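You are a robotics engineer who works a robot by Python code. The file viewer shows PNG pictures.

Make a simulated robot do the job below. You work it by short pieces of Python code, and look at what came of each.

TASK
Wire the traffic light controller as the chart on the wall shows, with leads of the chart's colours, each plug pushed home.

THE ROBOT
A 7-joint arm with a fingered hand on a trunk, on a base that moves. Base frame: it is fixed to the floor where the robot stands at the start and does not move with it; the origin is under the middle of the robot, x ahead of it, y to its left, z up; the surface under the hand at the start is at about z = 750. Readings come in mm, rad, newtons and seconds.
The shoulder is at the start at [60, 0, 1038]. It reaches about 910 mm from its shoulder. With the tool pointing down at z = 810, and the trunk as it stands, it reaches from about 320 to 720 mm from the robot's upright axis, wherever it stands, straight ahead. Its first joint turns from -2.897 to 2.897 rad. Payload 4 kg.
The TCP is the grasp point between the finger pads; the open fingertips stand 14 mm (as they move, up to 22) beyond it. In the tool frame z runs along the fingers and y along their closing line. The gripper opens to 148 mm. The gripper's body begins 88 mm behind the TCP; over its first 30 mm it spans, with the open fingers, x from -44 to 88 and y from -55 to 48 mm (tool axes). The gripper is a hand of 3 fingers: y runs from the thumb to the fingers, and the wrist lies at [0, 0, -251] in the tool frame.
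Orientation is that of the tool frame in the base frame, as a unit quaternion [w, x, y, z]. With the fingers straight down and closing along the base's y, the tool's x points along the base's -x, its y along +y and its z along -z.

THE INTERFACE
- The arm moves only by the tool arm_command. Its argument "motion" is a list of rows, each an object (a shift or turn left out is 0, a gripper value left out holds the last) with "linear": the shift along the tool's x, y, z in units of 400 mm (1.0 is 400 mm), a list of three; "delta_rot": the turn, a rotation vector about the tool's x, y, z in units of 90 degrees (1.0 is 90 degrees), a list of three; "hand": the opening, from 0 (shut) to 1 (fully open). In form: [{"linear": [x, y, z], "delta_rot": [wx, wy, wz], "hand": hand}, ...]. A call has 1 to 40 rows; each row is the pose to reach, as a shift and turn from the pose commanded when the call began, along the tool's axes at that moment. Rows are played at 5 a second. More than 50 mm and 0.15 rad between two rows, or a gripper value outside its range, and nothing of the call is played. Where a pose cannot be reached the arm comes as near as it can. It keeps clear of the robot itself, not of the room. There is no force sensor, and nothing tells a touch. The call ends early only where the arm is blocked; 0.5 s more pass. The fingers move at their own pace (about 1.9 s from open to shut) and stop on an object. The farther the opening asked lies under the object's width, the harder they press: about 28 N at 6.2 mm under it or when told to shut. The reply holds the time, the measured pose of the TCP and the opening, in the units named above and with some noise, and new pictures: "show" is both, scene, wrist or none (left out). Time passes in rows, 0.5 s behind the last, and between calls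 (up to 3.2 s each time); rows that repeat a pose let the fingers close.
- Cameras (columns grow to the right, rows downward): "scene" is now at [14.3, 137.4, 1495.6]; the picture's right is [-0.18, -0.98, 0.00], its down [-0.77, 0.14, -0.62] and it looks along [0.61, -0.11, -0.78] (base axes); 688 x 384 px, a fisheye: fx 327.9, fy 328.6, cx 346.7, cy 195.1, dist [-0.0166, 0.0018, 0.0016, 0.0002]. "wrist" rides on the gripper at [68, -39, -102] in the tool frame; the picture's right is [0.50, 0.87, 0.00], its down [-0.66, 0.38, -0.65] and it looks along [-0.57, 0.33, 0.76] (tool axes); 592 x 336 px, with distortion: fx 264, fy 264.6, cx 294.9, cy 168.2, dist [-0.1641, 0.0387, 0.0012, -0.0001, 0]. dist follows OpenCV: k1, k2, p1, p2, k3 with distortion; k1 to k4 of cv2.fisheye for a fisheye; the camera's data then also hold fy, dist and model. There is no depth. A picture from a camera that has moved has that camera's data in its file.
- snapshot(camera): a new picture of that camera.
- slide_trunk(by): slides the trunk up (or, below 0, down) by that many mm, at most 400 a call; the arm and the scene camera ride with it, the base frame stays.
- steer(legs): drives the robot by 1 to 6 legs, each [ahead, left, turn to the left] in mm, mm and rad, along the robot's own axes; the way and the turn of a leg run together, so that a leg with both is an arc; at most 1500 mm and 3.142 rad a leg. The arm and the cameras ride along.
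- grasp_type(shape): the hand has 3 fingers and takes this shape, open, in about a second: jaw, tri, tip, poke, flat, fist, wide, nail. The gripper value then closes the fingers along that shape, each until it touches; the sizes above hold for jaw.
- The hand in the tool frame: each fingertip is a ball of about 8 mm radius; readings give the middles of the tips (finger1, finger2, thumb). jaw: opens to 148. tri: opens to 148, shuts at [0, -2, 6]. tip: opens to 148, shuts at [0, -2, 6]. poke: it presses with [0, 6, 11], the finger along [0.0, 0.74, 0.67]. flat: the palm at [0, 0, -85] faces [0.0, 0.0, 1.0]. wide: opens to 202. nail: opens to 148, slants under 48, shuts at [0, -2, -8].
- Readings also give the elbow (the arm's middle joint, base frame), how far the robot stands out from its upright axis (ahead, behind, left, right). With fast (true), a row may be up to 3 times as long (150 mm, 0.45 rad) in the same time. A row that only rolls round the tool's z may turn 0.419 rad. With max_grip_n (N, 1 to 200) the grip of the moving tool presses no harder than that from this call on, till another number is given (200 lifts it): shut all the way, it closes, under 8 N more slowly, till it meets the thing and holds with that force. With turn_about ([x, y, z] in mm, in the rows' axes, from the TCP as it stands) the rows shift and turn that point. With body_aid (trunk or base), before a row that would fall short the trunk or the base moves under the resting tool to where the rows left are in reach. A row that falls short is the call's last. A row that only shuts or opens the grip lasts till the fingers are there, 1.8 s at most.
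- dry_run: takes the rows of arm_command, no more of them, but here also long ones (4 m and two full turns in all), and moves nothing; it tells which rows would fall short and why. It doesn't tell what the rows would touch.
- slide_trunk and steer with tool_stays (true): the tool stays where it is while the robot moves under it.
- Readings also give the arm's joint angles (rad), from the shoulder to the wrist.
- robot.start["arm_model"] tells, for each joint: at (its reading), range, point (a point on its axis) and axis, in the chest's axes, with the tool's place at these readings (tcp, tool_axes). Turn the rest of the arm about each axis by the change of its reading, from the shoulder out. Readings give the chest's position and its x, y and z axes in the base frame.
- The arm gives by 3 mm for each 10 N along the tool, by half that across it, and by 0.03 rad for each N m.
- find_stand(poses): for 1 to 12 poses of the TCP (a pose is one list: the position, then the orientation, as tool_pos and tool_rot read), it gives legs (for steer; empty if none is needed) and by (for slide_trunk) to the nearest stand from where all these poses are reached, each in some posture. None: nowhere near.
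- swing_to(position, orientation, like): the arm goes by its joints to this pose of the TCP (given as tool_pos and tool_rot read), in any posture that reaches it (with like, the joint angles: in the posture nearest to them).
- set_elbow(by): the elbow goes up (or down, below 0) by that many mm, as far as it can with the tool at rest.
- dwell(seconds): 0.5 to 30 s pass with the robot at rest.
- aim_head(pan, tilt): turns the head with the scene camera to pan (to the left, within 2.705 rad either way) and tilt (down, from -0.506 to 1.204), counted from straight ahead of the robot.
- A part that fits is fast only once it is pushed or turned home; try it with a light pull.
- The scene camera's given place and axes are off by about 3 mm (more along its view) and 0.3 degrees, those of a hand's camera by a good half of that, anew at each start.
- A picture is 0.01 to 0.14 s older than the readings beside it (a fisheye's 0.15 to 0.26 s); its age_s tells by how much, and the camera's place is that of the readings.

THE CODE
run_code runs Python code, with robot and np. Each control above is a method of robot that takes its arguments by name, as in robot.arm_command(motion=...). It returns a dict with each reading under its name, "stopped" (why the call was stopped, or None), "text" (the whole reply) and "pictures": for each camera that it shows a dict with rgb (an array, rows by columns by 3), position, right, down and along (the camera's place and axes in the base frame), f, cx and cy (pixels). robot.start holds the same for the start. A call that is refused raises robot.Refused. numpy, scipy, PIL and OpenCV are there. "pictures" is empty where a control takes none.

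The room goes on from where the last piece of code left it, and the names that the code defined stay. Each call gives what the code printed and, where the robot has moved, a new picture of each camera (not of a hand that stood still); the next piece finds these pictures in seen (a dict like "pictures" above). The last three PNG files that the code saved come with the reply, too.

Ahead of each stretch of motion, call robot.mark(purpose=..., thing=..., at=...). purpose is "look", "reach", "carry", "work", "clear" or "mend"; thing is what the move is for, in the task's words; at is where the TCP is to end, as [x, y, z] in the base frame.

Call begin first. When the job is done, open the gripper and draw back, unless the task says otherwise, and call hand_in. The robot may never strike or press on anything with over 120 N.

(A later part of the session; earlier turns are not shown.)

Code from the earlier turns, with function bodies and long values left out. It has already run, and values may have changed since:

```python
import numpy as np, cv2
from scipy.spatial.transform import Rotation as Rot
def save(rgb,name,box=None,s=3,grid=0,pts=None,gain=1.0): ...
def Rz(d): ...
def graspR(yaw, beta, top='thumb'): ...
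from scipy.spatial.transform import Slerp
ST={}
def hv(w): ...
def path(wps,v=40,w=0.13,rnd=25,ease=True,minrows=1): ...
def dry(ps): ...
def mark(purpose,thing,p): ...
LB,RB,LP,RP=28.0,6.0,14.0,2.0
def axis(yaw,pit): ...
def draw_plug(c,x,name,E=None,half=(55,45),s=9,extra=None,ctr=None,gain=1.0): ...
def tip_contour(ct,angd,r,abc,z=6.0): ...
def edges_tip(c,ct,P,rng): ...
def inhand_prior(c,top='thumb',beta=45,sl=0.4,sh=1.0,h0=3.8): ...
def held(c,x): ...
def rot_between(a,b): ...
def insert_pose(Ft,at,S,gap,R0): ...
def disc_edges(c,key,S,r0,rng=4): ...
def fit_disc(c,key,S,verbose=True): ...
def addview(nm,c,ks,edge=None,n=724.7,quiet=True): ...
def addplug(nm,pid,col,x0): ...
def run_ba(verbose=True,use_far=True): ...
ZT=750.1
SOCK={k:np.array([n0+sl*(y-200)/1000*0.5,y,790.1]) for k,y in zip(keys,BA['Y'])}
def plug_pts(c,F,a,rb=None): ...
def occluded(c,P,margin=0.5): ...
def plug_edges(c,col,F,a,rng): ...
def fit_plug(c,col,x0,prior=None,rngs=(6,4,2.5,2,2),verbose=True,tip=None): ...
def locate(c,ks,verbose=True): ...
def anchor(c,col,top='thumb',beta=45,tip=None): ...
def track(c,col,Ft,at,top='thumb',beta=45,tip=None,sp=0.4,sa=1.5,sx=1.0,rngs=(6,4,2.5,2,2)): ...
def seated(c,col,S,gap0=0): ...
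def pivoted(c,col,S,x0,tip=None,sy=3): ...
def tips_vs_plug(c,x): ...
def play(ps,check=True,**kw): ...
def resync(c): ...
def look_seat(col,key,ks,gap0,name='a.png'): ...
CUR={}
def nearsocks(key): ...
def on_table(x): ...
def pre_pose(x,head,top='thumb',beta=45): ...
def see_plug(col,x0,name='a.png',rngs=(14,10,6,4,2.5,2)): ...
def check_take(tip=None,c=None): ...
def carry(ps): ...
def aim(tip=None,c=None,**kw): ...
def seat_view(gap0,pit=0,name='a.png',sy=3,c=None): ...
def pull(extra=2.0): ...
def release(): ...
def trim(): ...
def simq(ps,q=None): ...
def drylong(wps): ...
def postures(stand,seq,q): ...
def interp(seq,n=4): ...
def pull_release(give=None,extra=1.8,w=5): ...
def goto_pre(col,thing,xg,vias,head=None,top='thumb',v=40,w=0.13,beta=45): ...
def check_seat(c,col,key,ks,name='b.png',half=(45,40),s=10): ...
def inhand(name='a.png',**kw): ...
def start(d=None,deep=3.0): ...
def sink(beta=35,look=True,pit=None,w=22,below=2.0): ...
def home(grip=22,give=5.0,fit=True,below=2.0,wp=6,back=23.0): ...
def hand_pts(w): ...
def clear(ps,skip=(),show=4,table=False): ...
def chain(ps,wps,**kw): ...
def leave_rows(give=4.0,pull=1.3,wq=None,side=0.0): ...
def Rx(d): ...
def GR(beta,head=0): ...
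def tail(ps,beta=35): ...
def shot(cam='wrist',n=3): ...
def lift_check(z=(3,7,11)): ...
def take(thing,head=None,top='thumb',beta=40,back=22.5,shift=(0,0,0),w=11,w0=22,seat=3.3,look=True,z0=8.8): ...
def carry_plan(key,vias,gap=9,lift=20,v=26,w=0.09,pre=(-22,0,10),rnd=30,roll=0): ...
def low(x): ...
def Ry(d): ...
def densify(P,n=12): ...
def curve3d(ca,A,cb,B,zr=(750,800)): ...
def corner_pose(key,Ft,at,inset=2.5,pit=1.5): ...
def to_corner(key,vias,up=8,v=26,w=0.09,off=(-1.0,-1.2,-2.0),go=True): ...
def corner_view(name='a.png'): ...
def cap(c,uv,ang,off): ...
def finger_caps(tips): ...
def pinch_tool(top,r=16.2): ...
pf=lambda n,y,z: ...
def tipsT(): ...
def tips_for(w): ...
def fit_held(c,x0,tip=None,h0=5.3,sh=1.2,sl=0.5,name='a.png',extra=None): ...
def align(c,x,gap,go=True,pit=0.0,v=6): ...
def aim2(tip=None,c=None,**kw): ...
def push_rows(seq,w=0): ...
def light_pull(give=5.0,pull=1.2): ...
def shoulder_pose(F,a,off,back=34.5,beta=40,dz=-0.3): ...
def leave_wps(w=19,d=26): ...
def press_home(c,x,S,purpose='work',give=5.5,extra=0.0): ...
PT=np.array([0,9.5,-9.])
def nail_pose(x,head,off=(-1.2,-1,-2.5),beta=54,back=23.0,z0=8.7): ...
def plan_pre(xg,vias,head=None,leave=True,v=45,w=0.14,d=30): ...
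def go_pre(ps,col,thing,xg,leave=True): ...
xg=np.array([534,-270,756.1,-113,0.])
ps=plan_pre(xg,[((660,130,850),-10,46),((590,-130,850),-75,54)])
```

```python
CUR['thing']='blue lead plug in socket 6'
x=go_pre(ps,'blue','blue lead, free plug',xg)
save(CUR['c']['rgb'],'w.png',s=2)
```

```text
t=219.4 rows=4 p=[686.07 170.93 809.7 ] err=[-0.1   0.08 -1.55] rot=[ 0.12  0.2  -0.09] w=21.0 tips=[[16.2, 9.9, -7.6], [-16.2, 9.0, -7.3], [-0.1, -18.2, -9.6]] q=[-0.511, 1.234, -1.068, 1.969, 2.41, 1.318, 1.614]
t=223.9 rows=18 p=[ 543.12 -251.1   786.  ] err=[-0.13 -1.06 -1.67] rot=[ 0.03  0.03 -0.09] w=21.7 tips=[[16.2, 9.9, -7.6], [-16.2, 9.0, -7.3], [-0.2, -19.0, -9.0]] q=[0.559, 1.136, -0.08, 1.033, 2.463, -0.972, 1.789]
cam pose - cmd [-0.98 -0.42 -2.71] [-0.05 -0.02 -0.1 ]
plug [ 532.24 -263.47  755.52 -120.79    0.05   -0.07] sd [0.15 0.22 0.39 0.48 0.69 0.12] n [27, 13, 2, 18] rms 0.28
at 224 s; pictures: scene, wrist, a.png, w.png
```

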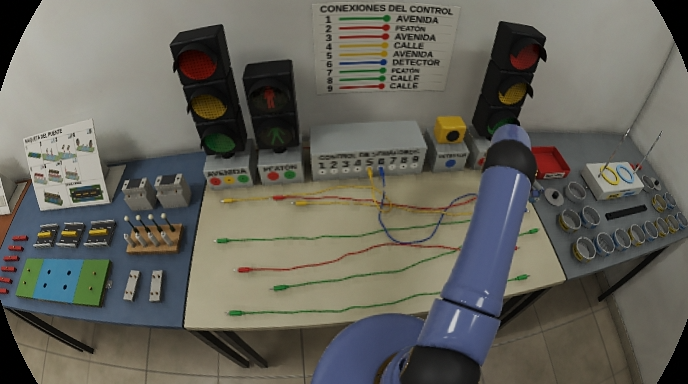

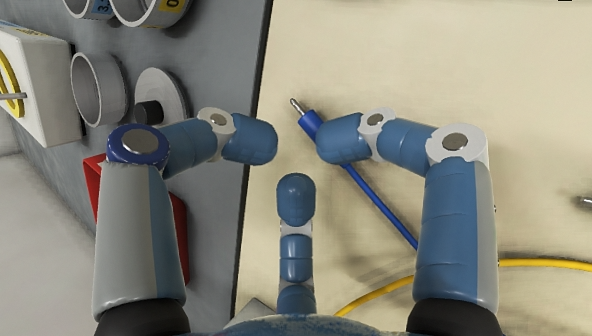

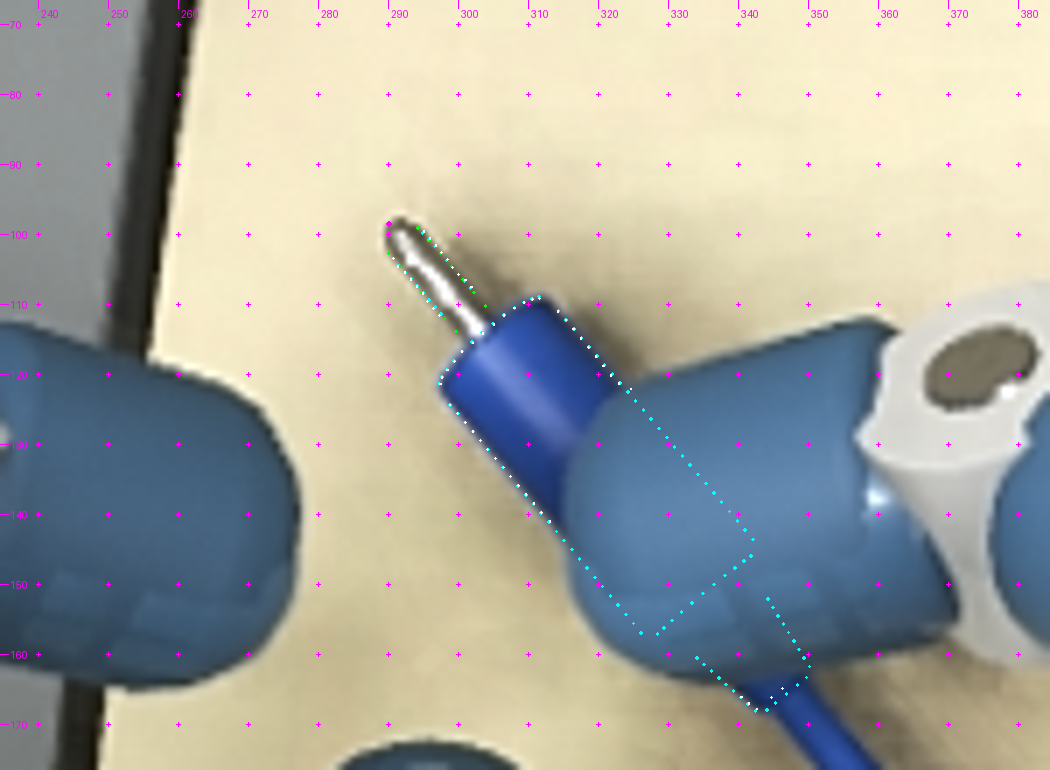

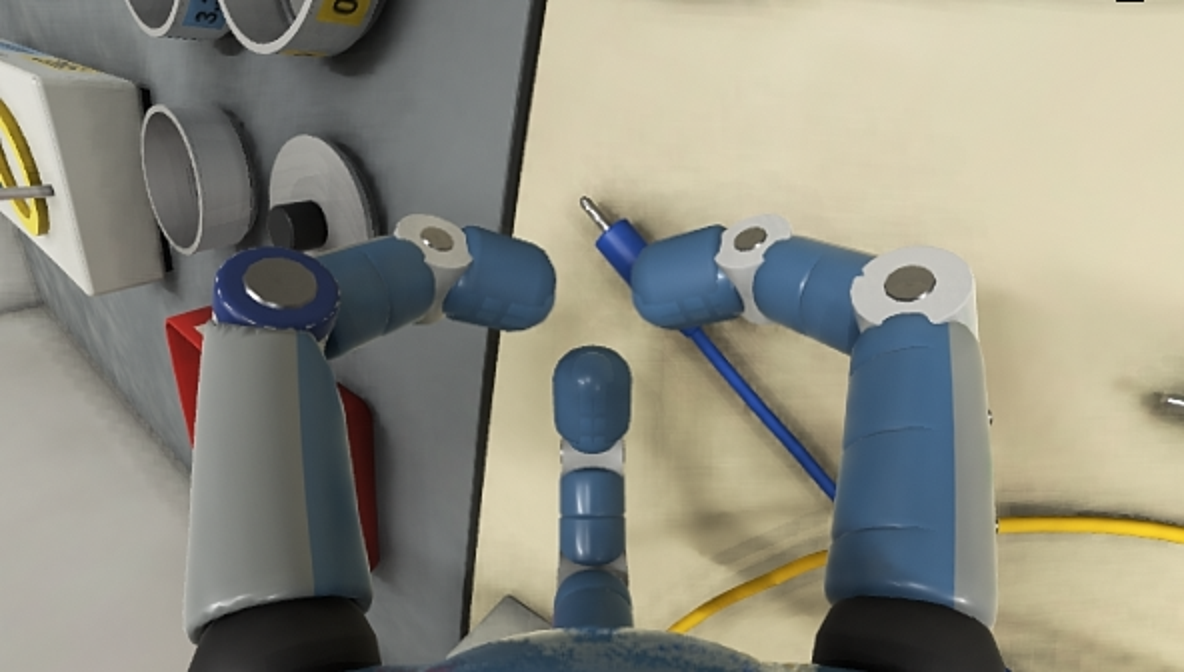

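```python
def descend(head=None,back=23.0,z0=8.7,shift=(0,0,0)):
    c,x=CUR['c'],CUR['x']; head=x[3] if head is None else head
    off=0.5*(c['tp']+c['rp'])-c['cp']; off[:2]=0.75*(c['tp']-c['cp'])[:2]+0.25*(c['rp']-c['cp'])[:2]
    pg,R=nail_pose(x,head,off,back=back,z0=z0); pg=pg+shift
    ps=path([(pg+[0,0,12]-R[:,2]*3,R,22),(pg,R,22)],v=11,w=0.1,rnd=5)
    clear(ps[-1:],show=2); mark('reach',CUR['thing'],pg); play(ps)
    return look_open()
def look_open():
    x0=CUR['x'].copy(); c=shot()
    x,E=fit_plug(c,CUR['col'],x0[:5],prior=lambda x:[(x[2]-x0[2]+0.0)/0.6,x[4]/0.7],rngs=(8,6,4,2.5,2))
    tips_vs_plug(c,x); a=axis(x[3],0); M=c['tp']+c['tR']@c['tips'][:2].mean(0); lf=np.array([-a[1],a[0],0])
    print('pinch: back %.1f left %.1f height %.1f'%((x[:3]-M)@a,(M-x[:3])@lf,M[2]-ZT))
    draw_plug(c,x,'a.png',E,half=(62,58),s=8,gain=1.2,ctr=(295,140)); CUR.update(c=c,x=x); return x
x=descend()
```

```text
clear: [(64.6, 'Cy', 'f2.2', 0), (65.1, 'hCAL', 'wrist', 0)]
t=225.3 rows=5 p=[ 538.55 -254.9   758.5 ] err=[ 0.41 -0.62 -0.79] rot=[ 0.11 -0.07  0.1 ] w=21.7 tips=[[15.3, 9.3, -7.8], [-16.2, 9.0, -7.3], [-0.2, -19.0, -9.0]] q=[0.59, 1.262, -0.033, 0.862, 2.457, -1.087, 1.862]
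cam pose - cmd [ 0.97 -2.09 -0.65] [ 0.22 -0.22  0.28]
plug [ 534.   -265.54  755.59 -121.1     0.14   -0.06] sd [0.21 0.28 0.49 0.45 0.67 0.1 ] n [57, 10, 11, 16] rms 0.44
  tip behind front 22.4 offset [-13.52   8.17   3.99] dist 16.3
  tip behind front 22.2 offset [13.46 -8.11  3.8 ] dist 16.2
  tip behind front 0.3 offset [-0.04  0.09 21.44] dist 21.4
pinch: back 22.3 left -0.0 height 9.3
at 225 s; pictures: scene, wrist, a.png
```

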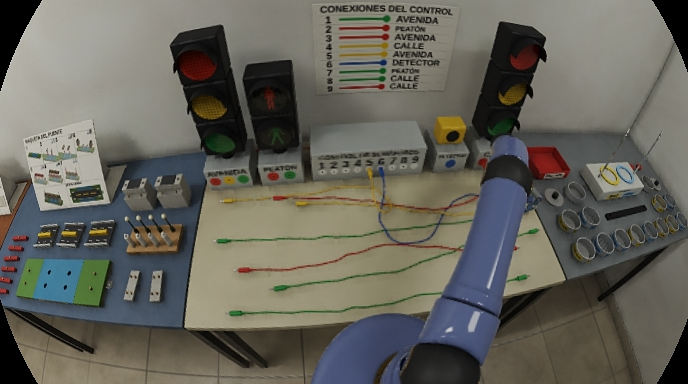

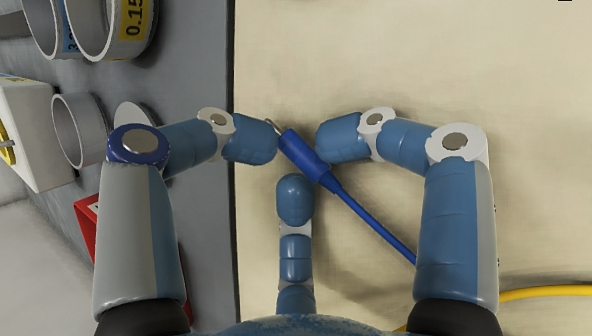

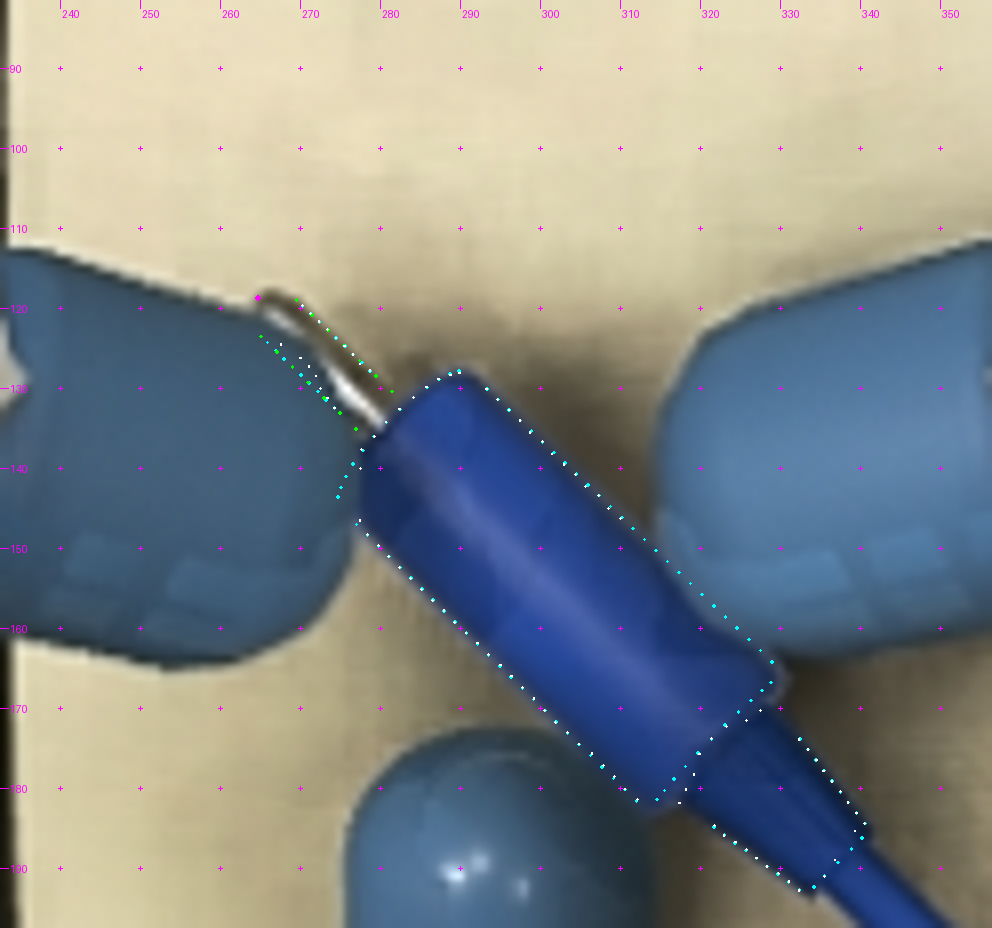

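```python
def shut_lift(dz=(5,14),fix=(0,0,0)):
    p=ST['p']+[0,0,-1.2]+fix; R=ST['R']; CUR.update(w=0,wo=17)
    ps=[(p,R,0)]
    mark('reach',CUR['thing'],p); play(ps,max_grip_n=5)
    c=shot(); x0=CUR['x']; x,E=fit_plug(c,CUR['col'],x0[:5],prior=lambda x:[(x[2]-x0[2])/1.0,x[4]/3],rngs=(6,4,2.5,2)); tips_vs_plug(c,x)
    draw_plug(c,x,'b.png',E,half=(62,58),s=6,gain=1.2,ctr=(295,140)); CUR['Ft'],CUR['at']=held(c,x); CUR['cg']=c
def lift_look(dz=(5,14),**kw):
    p=ST['p'].copy(); R=ST['R']; mark('carry',CUR['thing'],p+[0,0,dz[-1]+1.2]); play([(p+[0,0,d+1.2],R,0) for d in dz],**kw)
    return held_look()
def held_look(tip=None,c=None,h0=6.0):
    c=c or shot(); F0=c['tp']+c['tR']@CUR['Ft']; a0=c['tR']@CUR['at']
    x=fit_held(c,np.r_[F0,np.degrees(np.arctan2(a0[1],a0[0])),np.degrees(np.arcsin(a0[2]))],h0=h0,tip=tip); CUR['cl'],CUR['xl']=c,x; return x
shut_lift(); 
if 7<ST['rd']['grip_width']<13: x=lift_look()
```

```text
t=225.9 rows=1 p=[ 537.77 -254.23  757.3 ] err=[-0.37  0.05 -0.79] rot=[ 0.14 -0.15  0.27] w=12.4 tips=[[13.3, 6.5, -8.6], [-12.8, 5.4, -8.1], [-0.1, -12.9, -9.7]] q=[0.592, 1.264, -0.031, 0.86, 2.459, -1.087, 1.862]
cam pose - cmd [ 0.84 -0.59 -0.09] [ 0.08 -0.24  0.32]
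plug [ 532.79 -264.96  755.88 -122.41    1.52   -0.05] sd [0.29 0.36 0.65 1.19 1.9  0.13] n [44, 5, 11, 11] rms 0.49
  tip behind front 21.5 offset [-11.6    7.55   5.82] dist 15.0
  tip behind front 21.2 offset [10.46 -6.45  6.13] dist 13.7
  tip behind front 6.6 offset [ 0.28  0.38 17.71] dist 17.7
t=226.9 rows=2 p=[ 537.64 -256.19  772.  ] err=[-0.5  -1.91 -1.29] rot=[ 0.15 -0.04  0.24] w=10.6 tips=[[12.5, 6.3, -7.9], [-12.1, 5.0, -8.5], [0.1, -10.5, -9.9]] q=[0.592, 1.237, -0.028, 0.869, 2.457, -1.103, 1.852]
cam pose - cmd [ 1.02 -1.65 -2.51] [ 0.03 -0.14  0.24]
plug [ 532.53 -266.11  768.89 -122.87   -1.14   -0.04] sd [0.29 0.27 0.58 0.98 1.54 0.11] n [40, 6, 12, 16] rms 0.47
held: back 21.6 lat 0.5 up -4.8 yaw -2.3 pitch -1.0
at 227 s; pictures: scene, wrist, b.png, a.png
```

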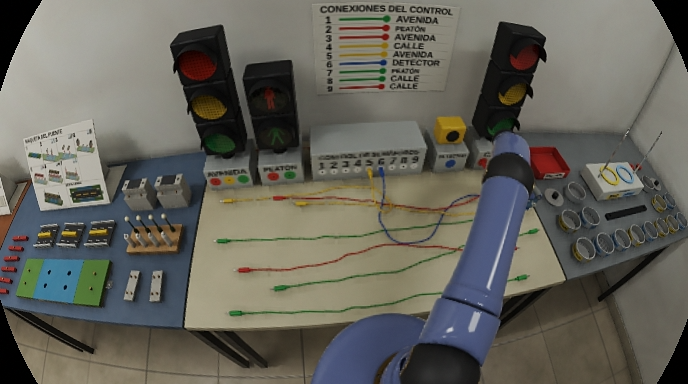

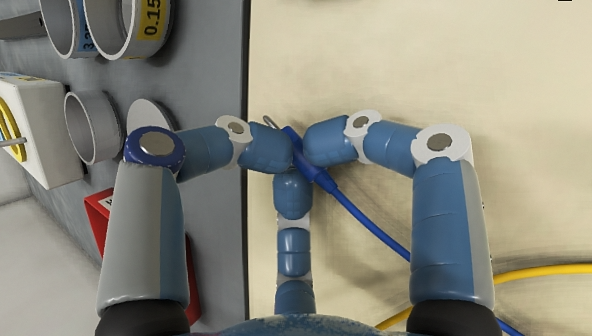

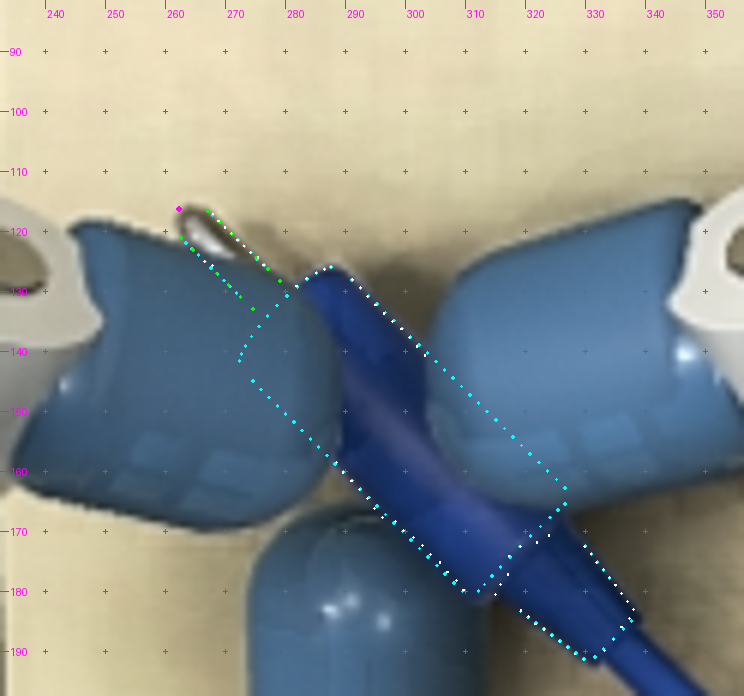

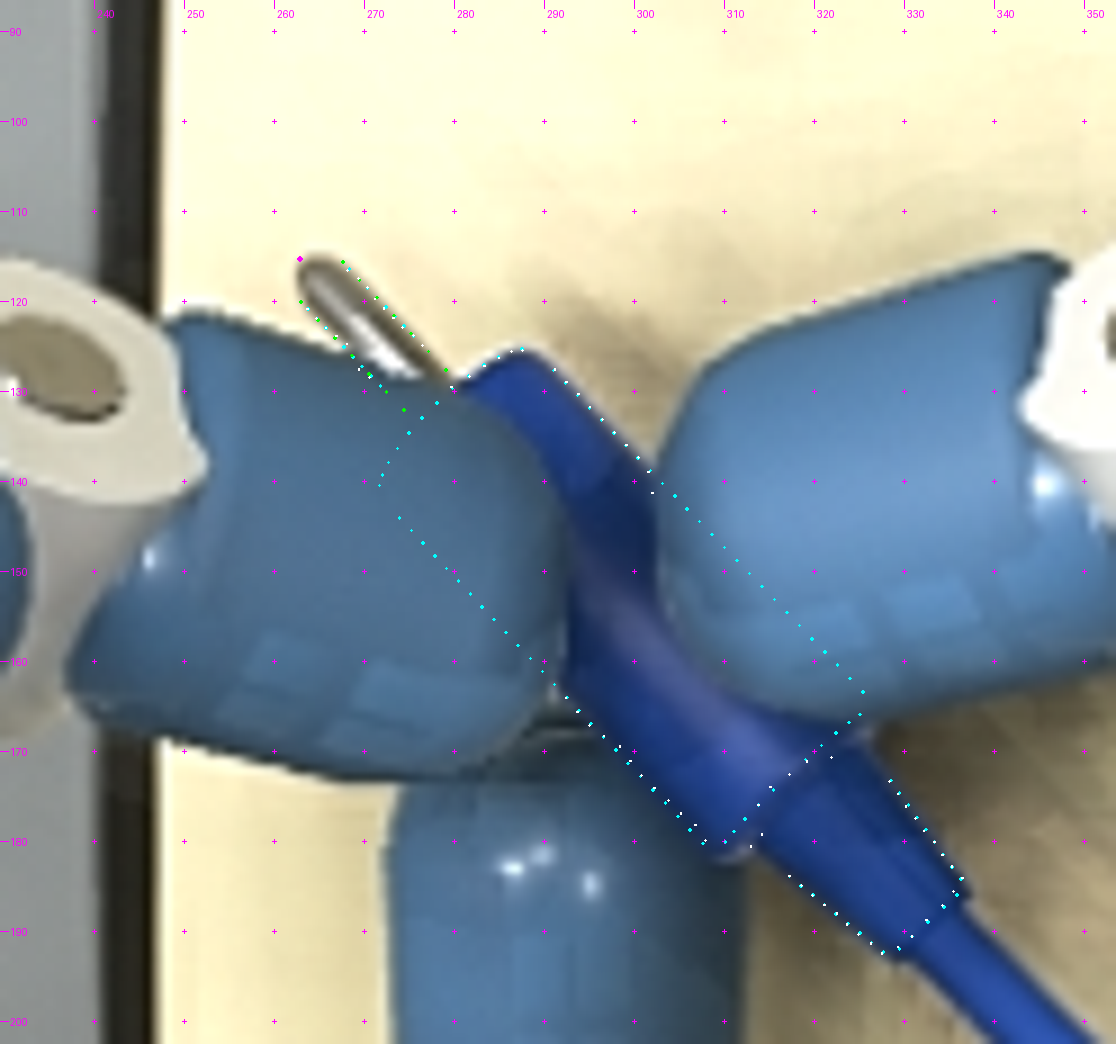

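```python
FT0=np.array([0,-7.0,11.6]); AT0=np.array([0,-0.69,0.724]); AT0/=np.linalg.norm(AT0)
def carry_plan(key,vias,gap=8,lift=14,v=28,w=0.10,pre=(-20,0,9),rnd=30,roll=0):
    CUR['roll']=roll; F2,a2=held(CUR['cl'],CUR['xl'])
    Ft=FT0+[F2[0]*0.6,0,0]+AT0*((F2-FT0)@AT0)*0.8; at=AT0+[a2[0]*0.6,0,0]; at/=np.linalg.norm(at); CUR['Ft'],CUR['at']=Ft,at
    b=np.degrees(np.arctan2(-at[1],at[2])); a=graspR(0,b,'thumb')@at; R0=GR(b,-np.degrees(np.arctan2(a[1],a[0])))
    pI,RI=insert_pose(Ft,at,SOCK[key]+[-0.7,0,0],gap,R0); CUR['key']=key
    pI=pI+[1.0,1.3,1.9]; p0,R0=ST['p'].copy(),ST['R']
    wps=[(p0+(lift if np.ndim(lift) else [0,0,lift]),R0,0)]+[(np.array(p,float),graspR(h,b,'thumb') if np.ndim(h)==0 else h,None) for p,h,b in vias]+[(pI+pre,RI,None),(pI,RI,None)]
    CUR['pI']=pI; ps=path(wps,v=v,w=w,rnd=rnd)
    print('Ft',Ft,'at',at,'pI',pI); clear(ps,table=True); dry(ps); Q=simq(ps); print('q range',Q.min(0),Q.max(0),'end',Q[-1])
    return ps
def carry(ps,**kw):
    mark('carry',CUR['thing']+' to socket '+CUR['key'],CUR['pI']); play(ps,max_grip_n=10); return aim2(h0=6.3,**kw)
print(held(CUR['cl'],CUR['xl']))
ps=carry_plan('det',[((570,-190,805),-80,52),((620,-100,808),-30,47)])
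print(nearsocks('det'))
```

```text
(array([ 0.54, -8.72,  8.65]), array([ 0.04, -0.8 ,  0.6 ]))
Ft [ 0.32 -6.48 11.05] at [ 0.02 -0.69  0.72] pI [687.62 -46.26 794.94]
clear: [(16.0, 'DET', 'th.1', 24), (24.6, 'table', 'f2.0', 0), (50.4, 'btn', 'th.1', 24), (64.0, 'Cr', 'f2.2', 5)]
25 rows; every row is in reach
fingertips at the last pose, as now bent (base frame): [[615.0, -289.0, 795.0], [624.0, -266.0, 795.0], [629.0, -281.0, 808.0]]
q range [ 0.62  0.79  0.05  0.88  0.56 -1.13  1.63  0.  ] [ 1.17  1.22  0.76  1.88  2.39 -0.03  2.15  0.  ] end [ 1.11  1.06  0.73  1.66  0.62 -0.03  1.63  0.  ]
['det']
at 227 s; pictures: scene, wrist
```

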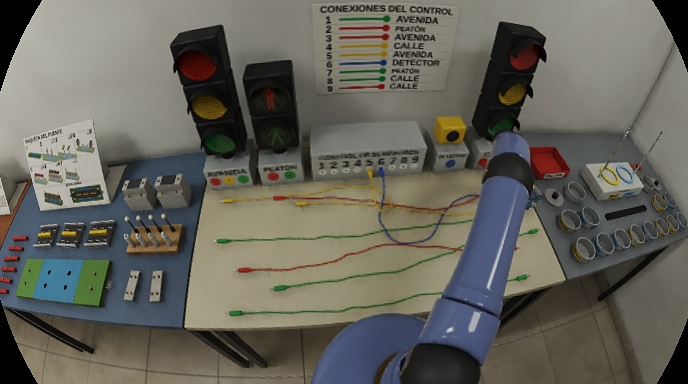

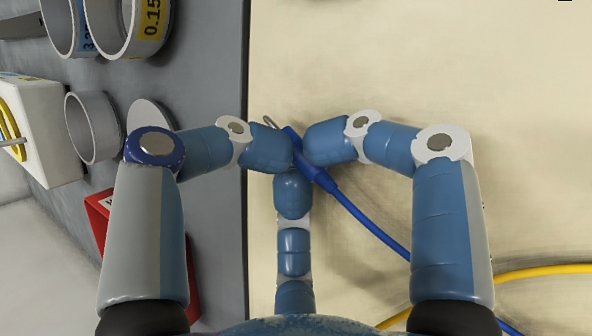

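```python
d=carry(ps)
```

```text
t=232.3 rows=25 p=[686.49 -47.66 794.1 ] err=[-1.13 -1.41 -0.84] rot=[-0.01 -0.07 -0.23] w=7.4 tips=[[11.5, 5.1, -7.5], [-12.2, 4.3, -7.7], [-0.5, -7.4, -10.5]] q=[1.091, 1.049, 0.705, 1.658, -0.03, -0.028, 2.283]
cam pose - cmd [-0.18 -1.78 -1.39] [ 0.14 -0.04  0.01]
sockets shift [-0.92  0.74 -0.95  0.  ] sd [0.3  0.25 0.4  0.05] [('det', 37)] expected [ 0.47 -0.19 -0.28]
plug [701.24 -48.54 790.86  -2.04   2.34   0.19] sd [0.26 0.34 0.5  0.81 1.18 0.11] n [33, 10, 12, 17] rms 0.42
held: back 22.4 lat 0.1 up -5.4 yaw -3.4 pitch -8.0
hole - pin tip [ 5.65  2.2  -2.28] plug yaw,pitch [-2.04  2.34]
at 232 s; pictures: scene, wrist, a.png
```

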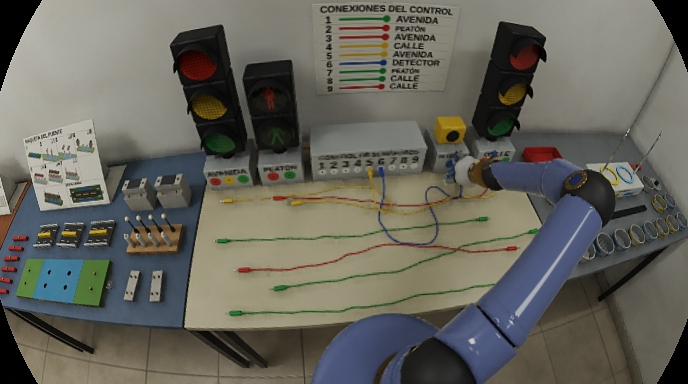

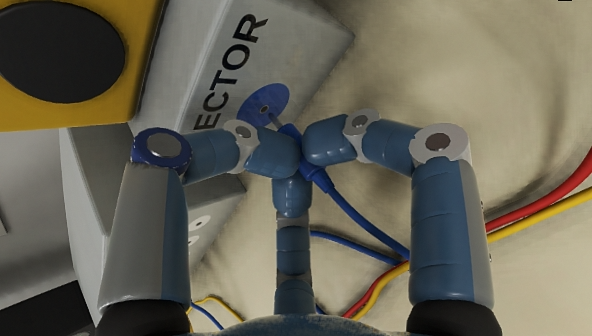

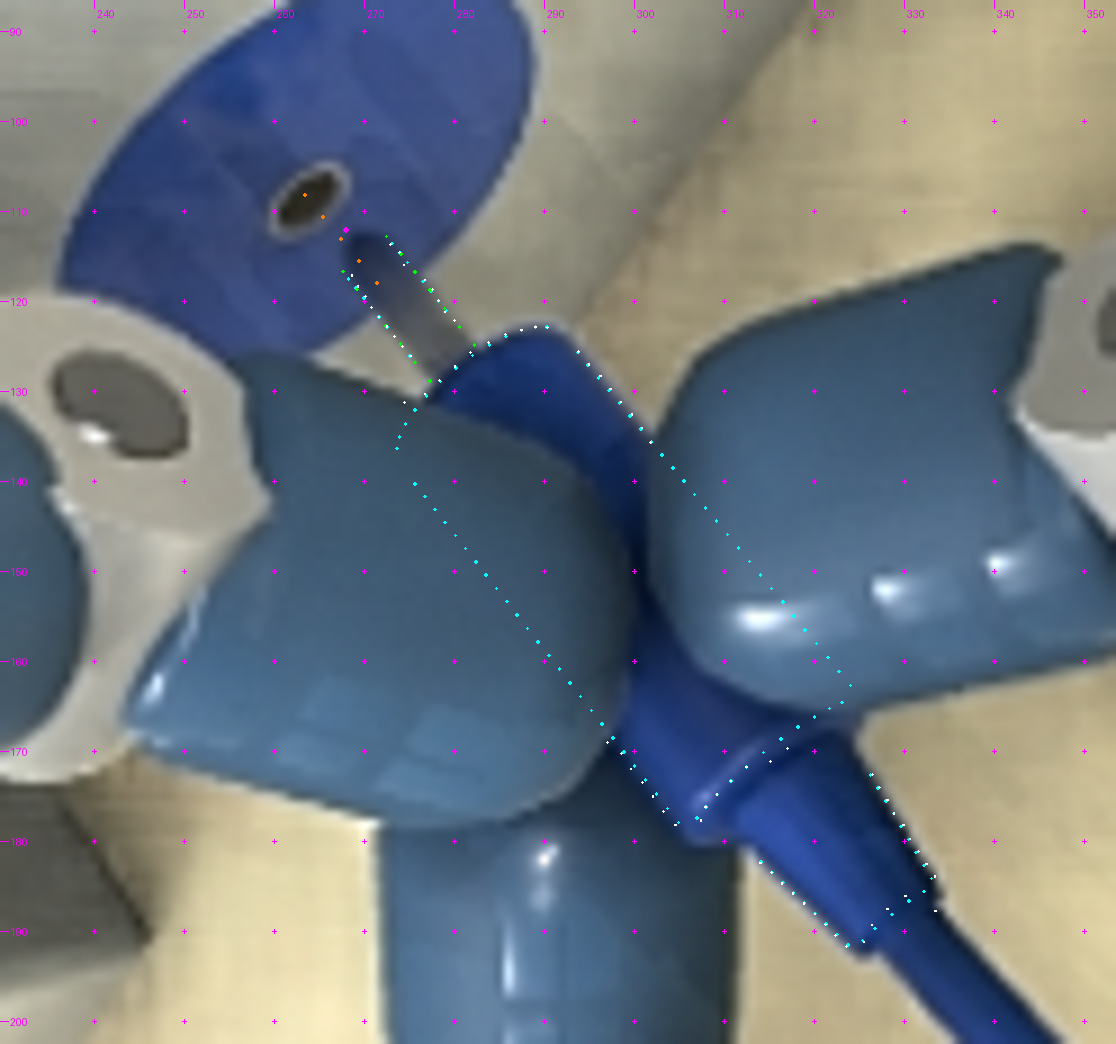

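```python
def fit_held(c,x0,tip=None,h0=6.2,sh=1.2,sl=0.45,sy=0.7,name='a.png',extra=None):
    top,beta=CUR['top'],CUR['beta']; G=c['tR']@graspR(0,beta,top).T; Pm=c['tp']+c['tR']@(c['tips'][:2].mean(0)*[0.7,1,1])
    def rel(x):
        a=axis(x[3],x[4]); s=(x[:3]-Pm)@a; return s,(x[:3]-a*s-Pm)@G,a
    def pr(x):
        s,d,a=rel(x); return [d[1]/sl,(d[2]+h0)/sh,np.degrees(a@G[:,1])/sy,(np.degrees(a@G[:,2])+8)/15]
    x,E=fit_plug(c,CUR['col'],x0,prior=pr,tip=tip,rngs=(5,4,2.5,2,2)); s,d,a=rel(x)
    print(f'held: back {s:.1f} lat {d[1]:.1f} up {d[2]:.1f} yaw {np.degrees(a@G[:,1]):.1f} pitch {np.degrees(a@G[:,2]):.1f}', 'tip in tool',c['tR'].T@(x[:3]+a*LP-c['tp']))
    if name: draw_plug(c,x,name,E,half=(62,58),s=9,gain=1.4,ctr=(292,145),extra=extra)
    return x
c=CUR['ca']
for sy in (0.3,0.7): d=aim2(c=c,sy=sy)
```

```text
sockets shift [-0.92  0.74 -0.95  0.  ] sd [0.3  0.25 0.4  0.05] [('det', 37)] expected [ 0.47 -0.19 -0.28]
plug [701.16 -47.95 789.95   1.11  -2.26   0.2 ] sd [0.27 0.34 0.51 0.29 0.48 0.11] n [33, 10, 11, 17] rms 0.52
held: back 22.7 lat -0.4 up -4.4 yaw -0.3 pitch -12.6 tip in tool [  0.33 -16.1   22.93]
hole - pin tip [ 5.73  0.84 -0.26] plug yaw,pitch [ 1.11 -2.26]
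sockets shift [-0.92  0.74 -0.95  0.  ] sd [0.3  0.25 0.4  0.05] [('det', 37)] expected [ 0.47 -0.19 -0.28]
plug [701.11 -48.2  790.36   0.17  -0.84   0.2 ] sd [0.25 0.32 0.48 0.53 0.79 0.11] n [33, 10, 11, 18] rms 0.47
held: back 22.5 lat -0.3 up -4.6 yaw -1.2 pitch -11.2 tip in tool [  0.8  -16.61  22.37]
hole - pin tip [ 5.77  1.31 -1.01] plug yaw,pitch [ 0.17 -0.84]
at 232 s; pictures: a.png
```

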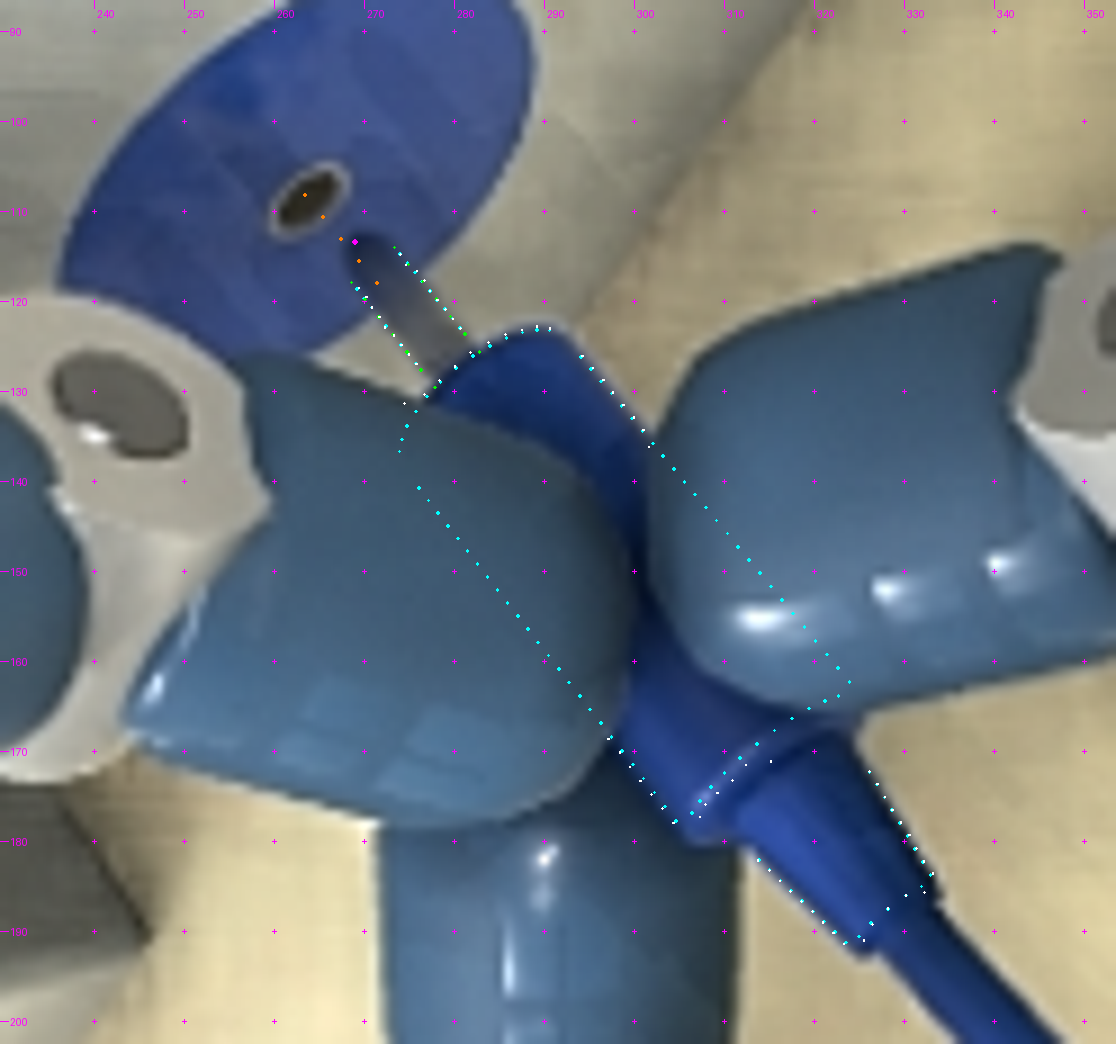

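```python
def enter(d,depth=2.5,dyaw=0,dpit=0):
    p0,R=ST['p'].copy(),ST['R']; T=p0+R@(CUR['Ft']+CUR['at']*LP)
    R1=Rz(dyaw)@Ry(-dpit)@R; base=T-R1@(CUR['Ft']+CUR['at']*LP)
    L=d[0]+depth; p1=base+[0,d[1],d[2]]; n=max(2,int(np.ceil(L/3.0)))
    ps=[(p1+[L*k/n,0,0]-np.array([0,d[1],d[2]])*(0.3 if k==1 and n>2 else 0),R1,0) for k in range(1,n+1)]
    mark('work',CUR['thing']+' into socket '+CUR['key'],ps[-1][0]); play(ps); return aim2(h0=6.3,sy=0.4)
d=aim2(c=c,sy=0.35,name=None); CUR['Ft'],CUR['at']=held(c,CUR['xa'])
d=enter(d)
```

```text
sockets shift [-0.92  0.74 -0.95  0.  ] sd [0.3  0.25 0.4  0.05] [('det', 37)] expected [ 0.47 -0.19 -0.28]
plug [701.11 -48.02 790.04   0.99  -2.12   0.2 ] sd [0.27 0.34 0.51 0.33 0.53 0.11] n [33, 9, 11, 17] rms 0.49
held: back 22.6 lat -0.4 up -4.4 yaw -0.4 pitch -12.4 tip in tool [  0.42 -16.15  22.81]
hole - pin tip [ 5.78  0.93 -0.38] plug yaw,pitch [ 0.99 -2.12]
t=233.3 rows=3 p=[694.97 -47.86 791.8 ] err=[-0.92 -2.53 -2.76] rot=[-0.01 -0.07 -0.23] w=7.3 tips=[[11.5, 5.1, -7.5], [-11.5, 4.6, -7.9], [-0.5, -7.4, -10.5]] q=[1.068, 1.056, 0.696, 1.632, -0.021, -0.019, 2.285]
cam pose - cmd [-1.43 -1.42 -3.72] [ 0.07 -0.14 -0.02]
sockets shift [-1.74  0.93 -1.74 -0.02] sd [0.33 0.27 0.48 0.06] [('det', 29)] expected [-0.25  0.55 -0.48]
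plug [707.92 -46.77 787.62   0.96  -0.87   0.13] sd [0.24 0.32 0.48 0.35 0.57 0.11] n [32, 9, 11, 18] rms 0.44
held: back 22.4 lat -0.2 up -4.6 yaw -0.4 pitch -11.3 tip in tool [  0.45 -16.39  22.28]
hole - pin tip [-1.87 -0.11  0.96] plug yaw,pitch [ 0.96 -0.87]
at 233 s; pictures: scene, wrist, a.png
```

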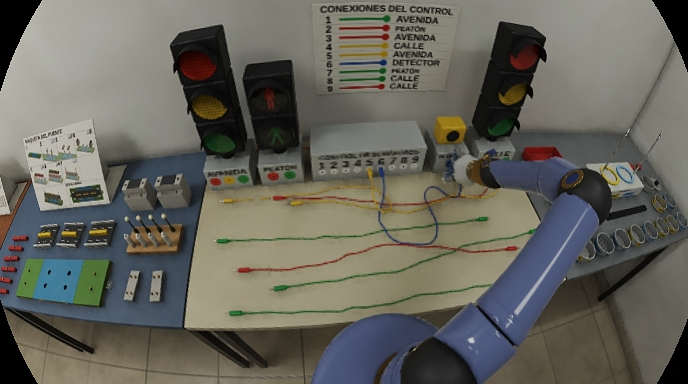

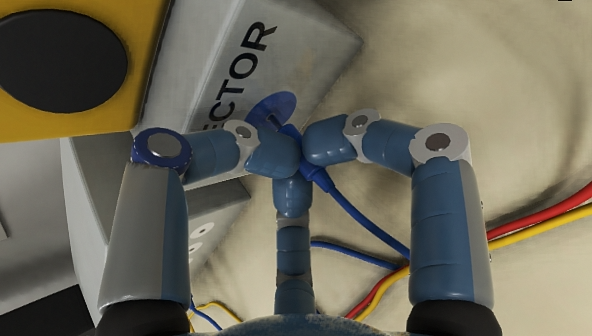

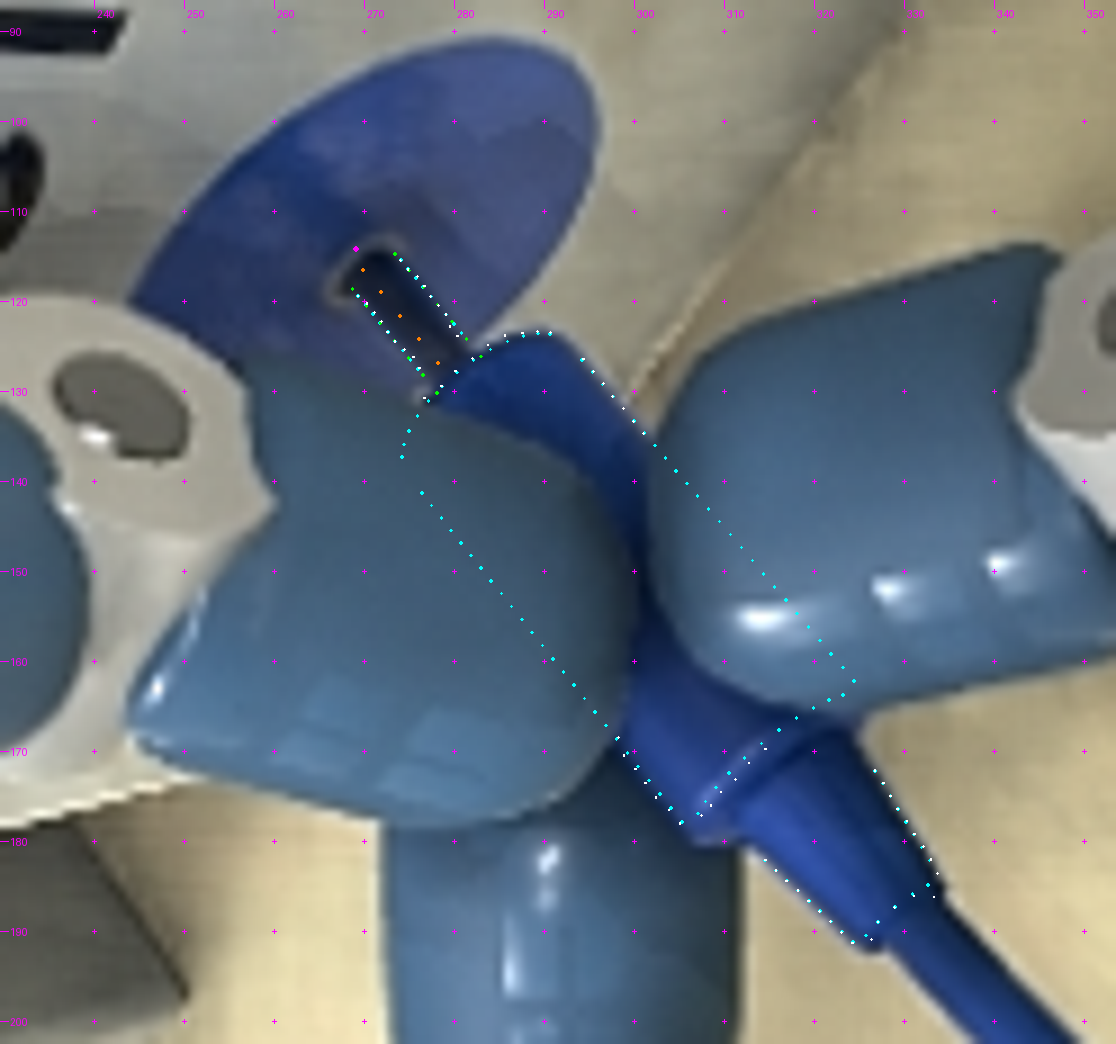

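```python
def deeper(d,to=8.3,db=3.0):
    L=to+d[0]; p0,R0=ST['p'].copy(),ST['R']; Gr=Rx(CUR['roll']); T=CUR['Ft']+CUR['at']*(LP*0.3); Q=p0+R0@T; ps=[]
    for f in (0.5,1.0):
        R=Rot.from_rotvec(-np.radians(db*f)*Gr[:,1]).as_matrix()@R0
        ps.append((Q+[L*f,0.6*d[1],0.6*d[2]]-R@T,R,0))
    clear([(q+CUR['ca']['tp']-CUR['ca']['cp'],r,w) for q,r,w in ps[-1:]],show=2)
    mark('work',CUR['thing']+' into socket '+CUR['key'],ps[-1][0]); play(ps); return seat_view(LP-to,0,sy=3)
x=deeper(d)
```

```text
clear: [(4.7, 'DET', 'th.1', 0), (39.9, 'btn', 'th.1', 0)]
t=234.0 rows=2 p=[702.14 -47.36 792.  ] err=[-0.02 -1.97 -2.2 ] rot=[-0.17  0.13 -0.09] w=7.1 tips=[[11.5, 5.1, -7.5], [-11.1, 4.5, -7.5], [-0.5, -7.4, -10.5]] q=[1.1, 1.096, 0.742, 1.637, -0.045, -0.07, 2.26]
cam pose - cmd [-1.18 -1.65 -1.04] [-0.24  0.12 -0.04]
sockets shift [-1.09  0.73 -0.19 -0.02] sd [0.33 0.27 0.48 0.06] [('det', 28)] expected [-0.58  0.16  0.58]
plug [714.17 -46.95 789.94   0.1    1.75   0.19] sd [0.45 0.36 0.51 1.04 1.56 0.13] n [33, 9, 12, 6] rms 0.51
pin depth 7.46 yaw 0.1 pitch 1.8
  tip behind front 21.8 offset [ -0.13 -11.76   4.98] dist 12.8
  tip behind front 21.9 offset [-0.18 10.85  5.32] dist 12.1
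  tip behind front 15.8 offset [-0.49  0.43 16.16] dist 16.2
at 234 s; pictures: scene, wrist, a.png
```

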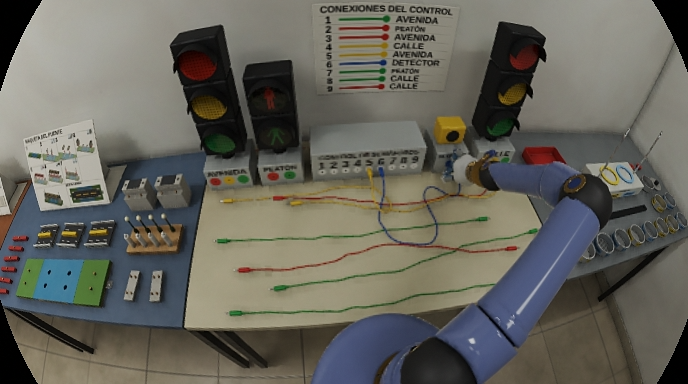

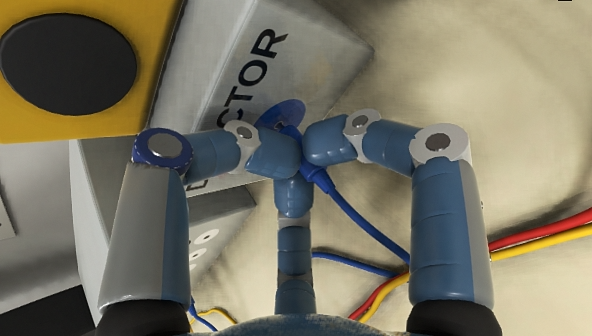

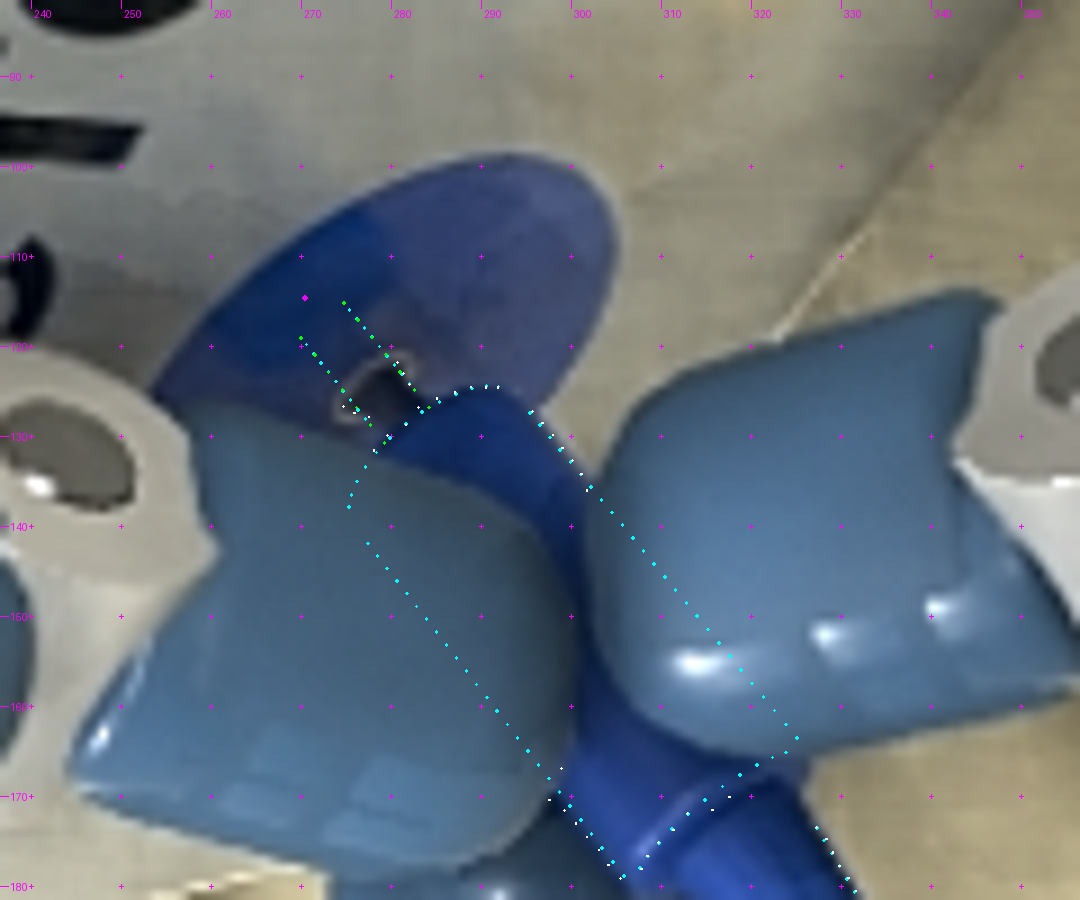

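```python
def to_shoulder(more=0.0,droop=4.5,back=35.3):
    c,x,S=CUR['cs'],CUR['xs'],CUR['S']; p0,R0=ST['p'].copy(),ST['R']; off=c['tp']-c['cp']; up=Rx(CUR['roll'])[:,2]
    gap=S[0]-x[0]-more; a=axis(0,droop); F=S-a*gap
    pS,RS=shoulder_pose(F,a,off,back=back); ps=[]
    if more: p0=p0+[more,0,0]; ps.append((p0,R0,0))
    Rm=Slerp([0,1],Rot.from_matrix([R0,RS]))(0.6).as_matrix(); D=pS-p0
    ps+=[(p0+[-2.5,0,0]+up*0.3,R0,18),(p0+[D[0]*0.75,0,0]+D*[0,0.35,0.35],Rm,18),(pS,RS,17)]
    clear([(q+off,r,w) for q,r,w in ps],show=3,skip=(CUR['key'],))
    mark('work',CUR['thing']+' home in socket '+CUR['key'],pS); play(ps); return seat_view(gap,droop,sy=3)
x=to_shoulder(2.0)
```

```text
clear: [(-1.6, 'DET', 'th.1', 1), (32.4, 'btn', 'th.1', 1), (59.4, 'Cr', 'f1.2', 0)]
t=235.2 rows=4 p=[691.89 -47.28 787.  ] err=[-1.06 -2.08 -0.62] rot=[ 0.05 -0.1   0.01] w=16.8 tips=[[17.5, 7.8, -8.6], [-14.5, 7.9, -8.4], [1.0, -11.7, -12.4]] q=[1.127, 1.107, 0.754, 1.682, -0.045, -0.126, 2.253]
cam pose - cmd [-0.03 -1.51 -0.98] [ 0.03  0.02 -0.11]
sockets shift [-0.1   0.54 -0.58 -0.  ] sd [0.39 0.26 0.45 0.06] [('det', 27)] expected [ 0.51  0.29 -0.18]
plug [714.79 -47.2  788.97  -0.16   4.65   0.06] sd [0.48 0.35 0.48 0.79 1.15 0.12] n [45, 13, 16, 9] rms 0.45
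pin depth 7.07 yaw -0.2 pitch 4.7
  tip behind front 33.6 offset [ -0.04 -17.09  -0.06] dist 17.1
  tip behind front 33.5 offset [ 0.06 14.91 -0.26] dist 14.9
  tip behind front 22.6 offset [-1.34 -0.58 16.43] dist 16.5
at 235 s; pictures: scene, wrist, a.png
```

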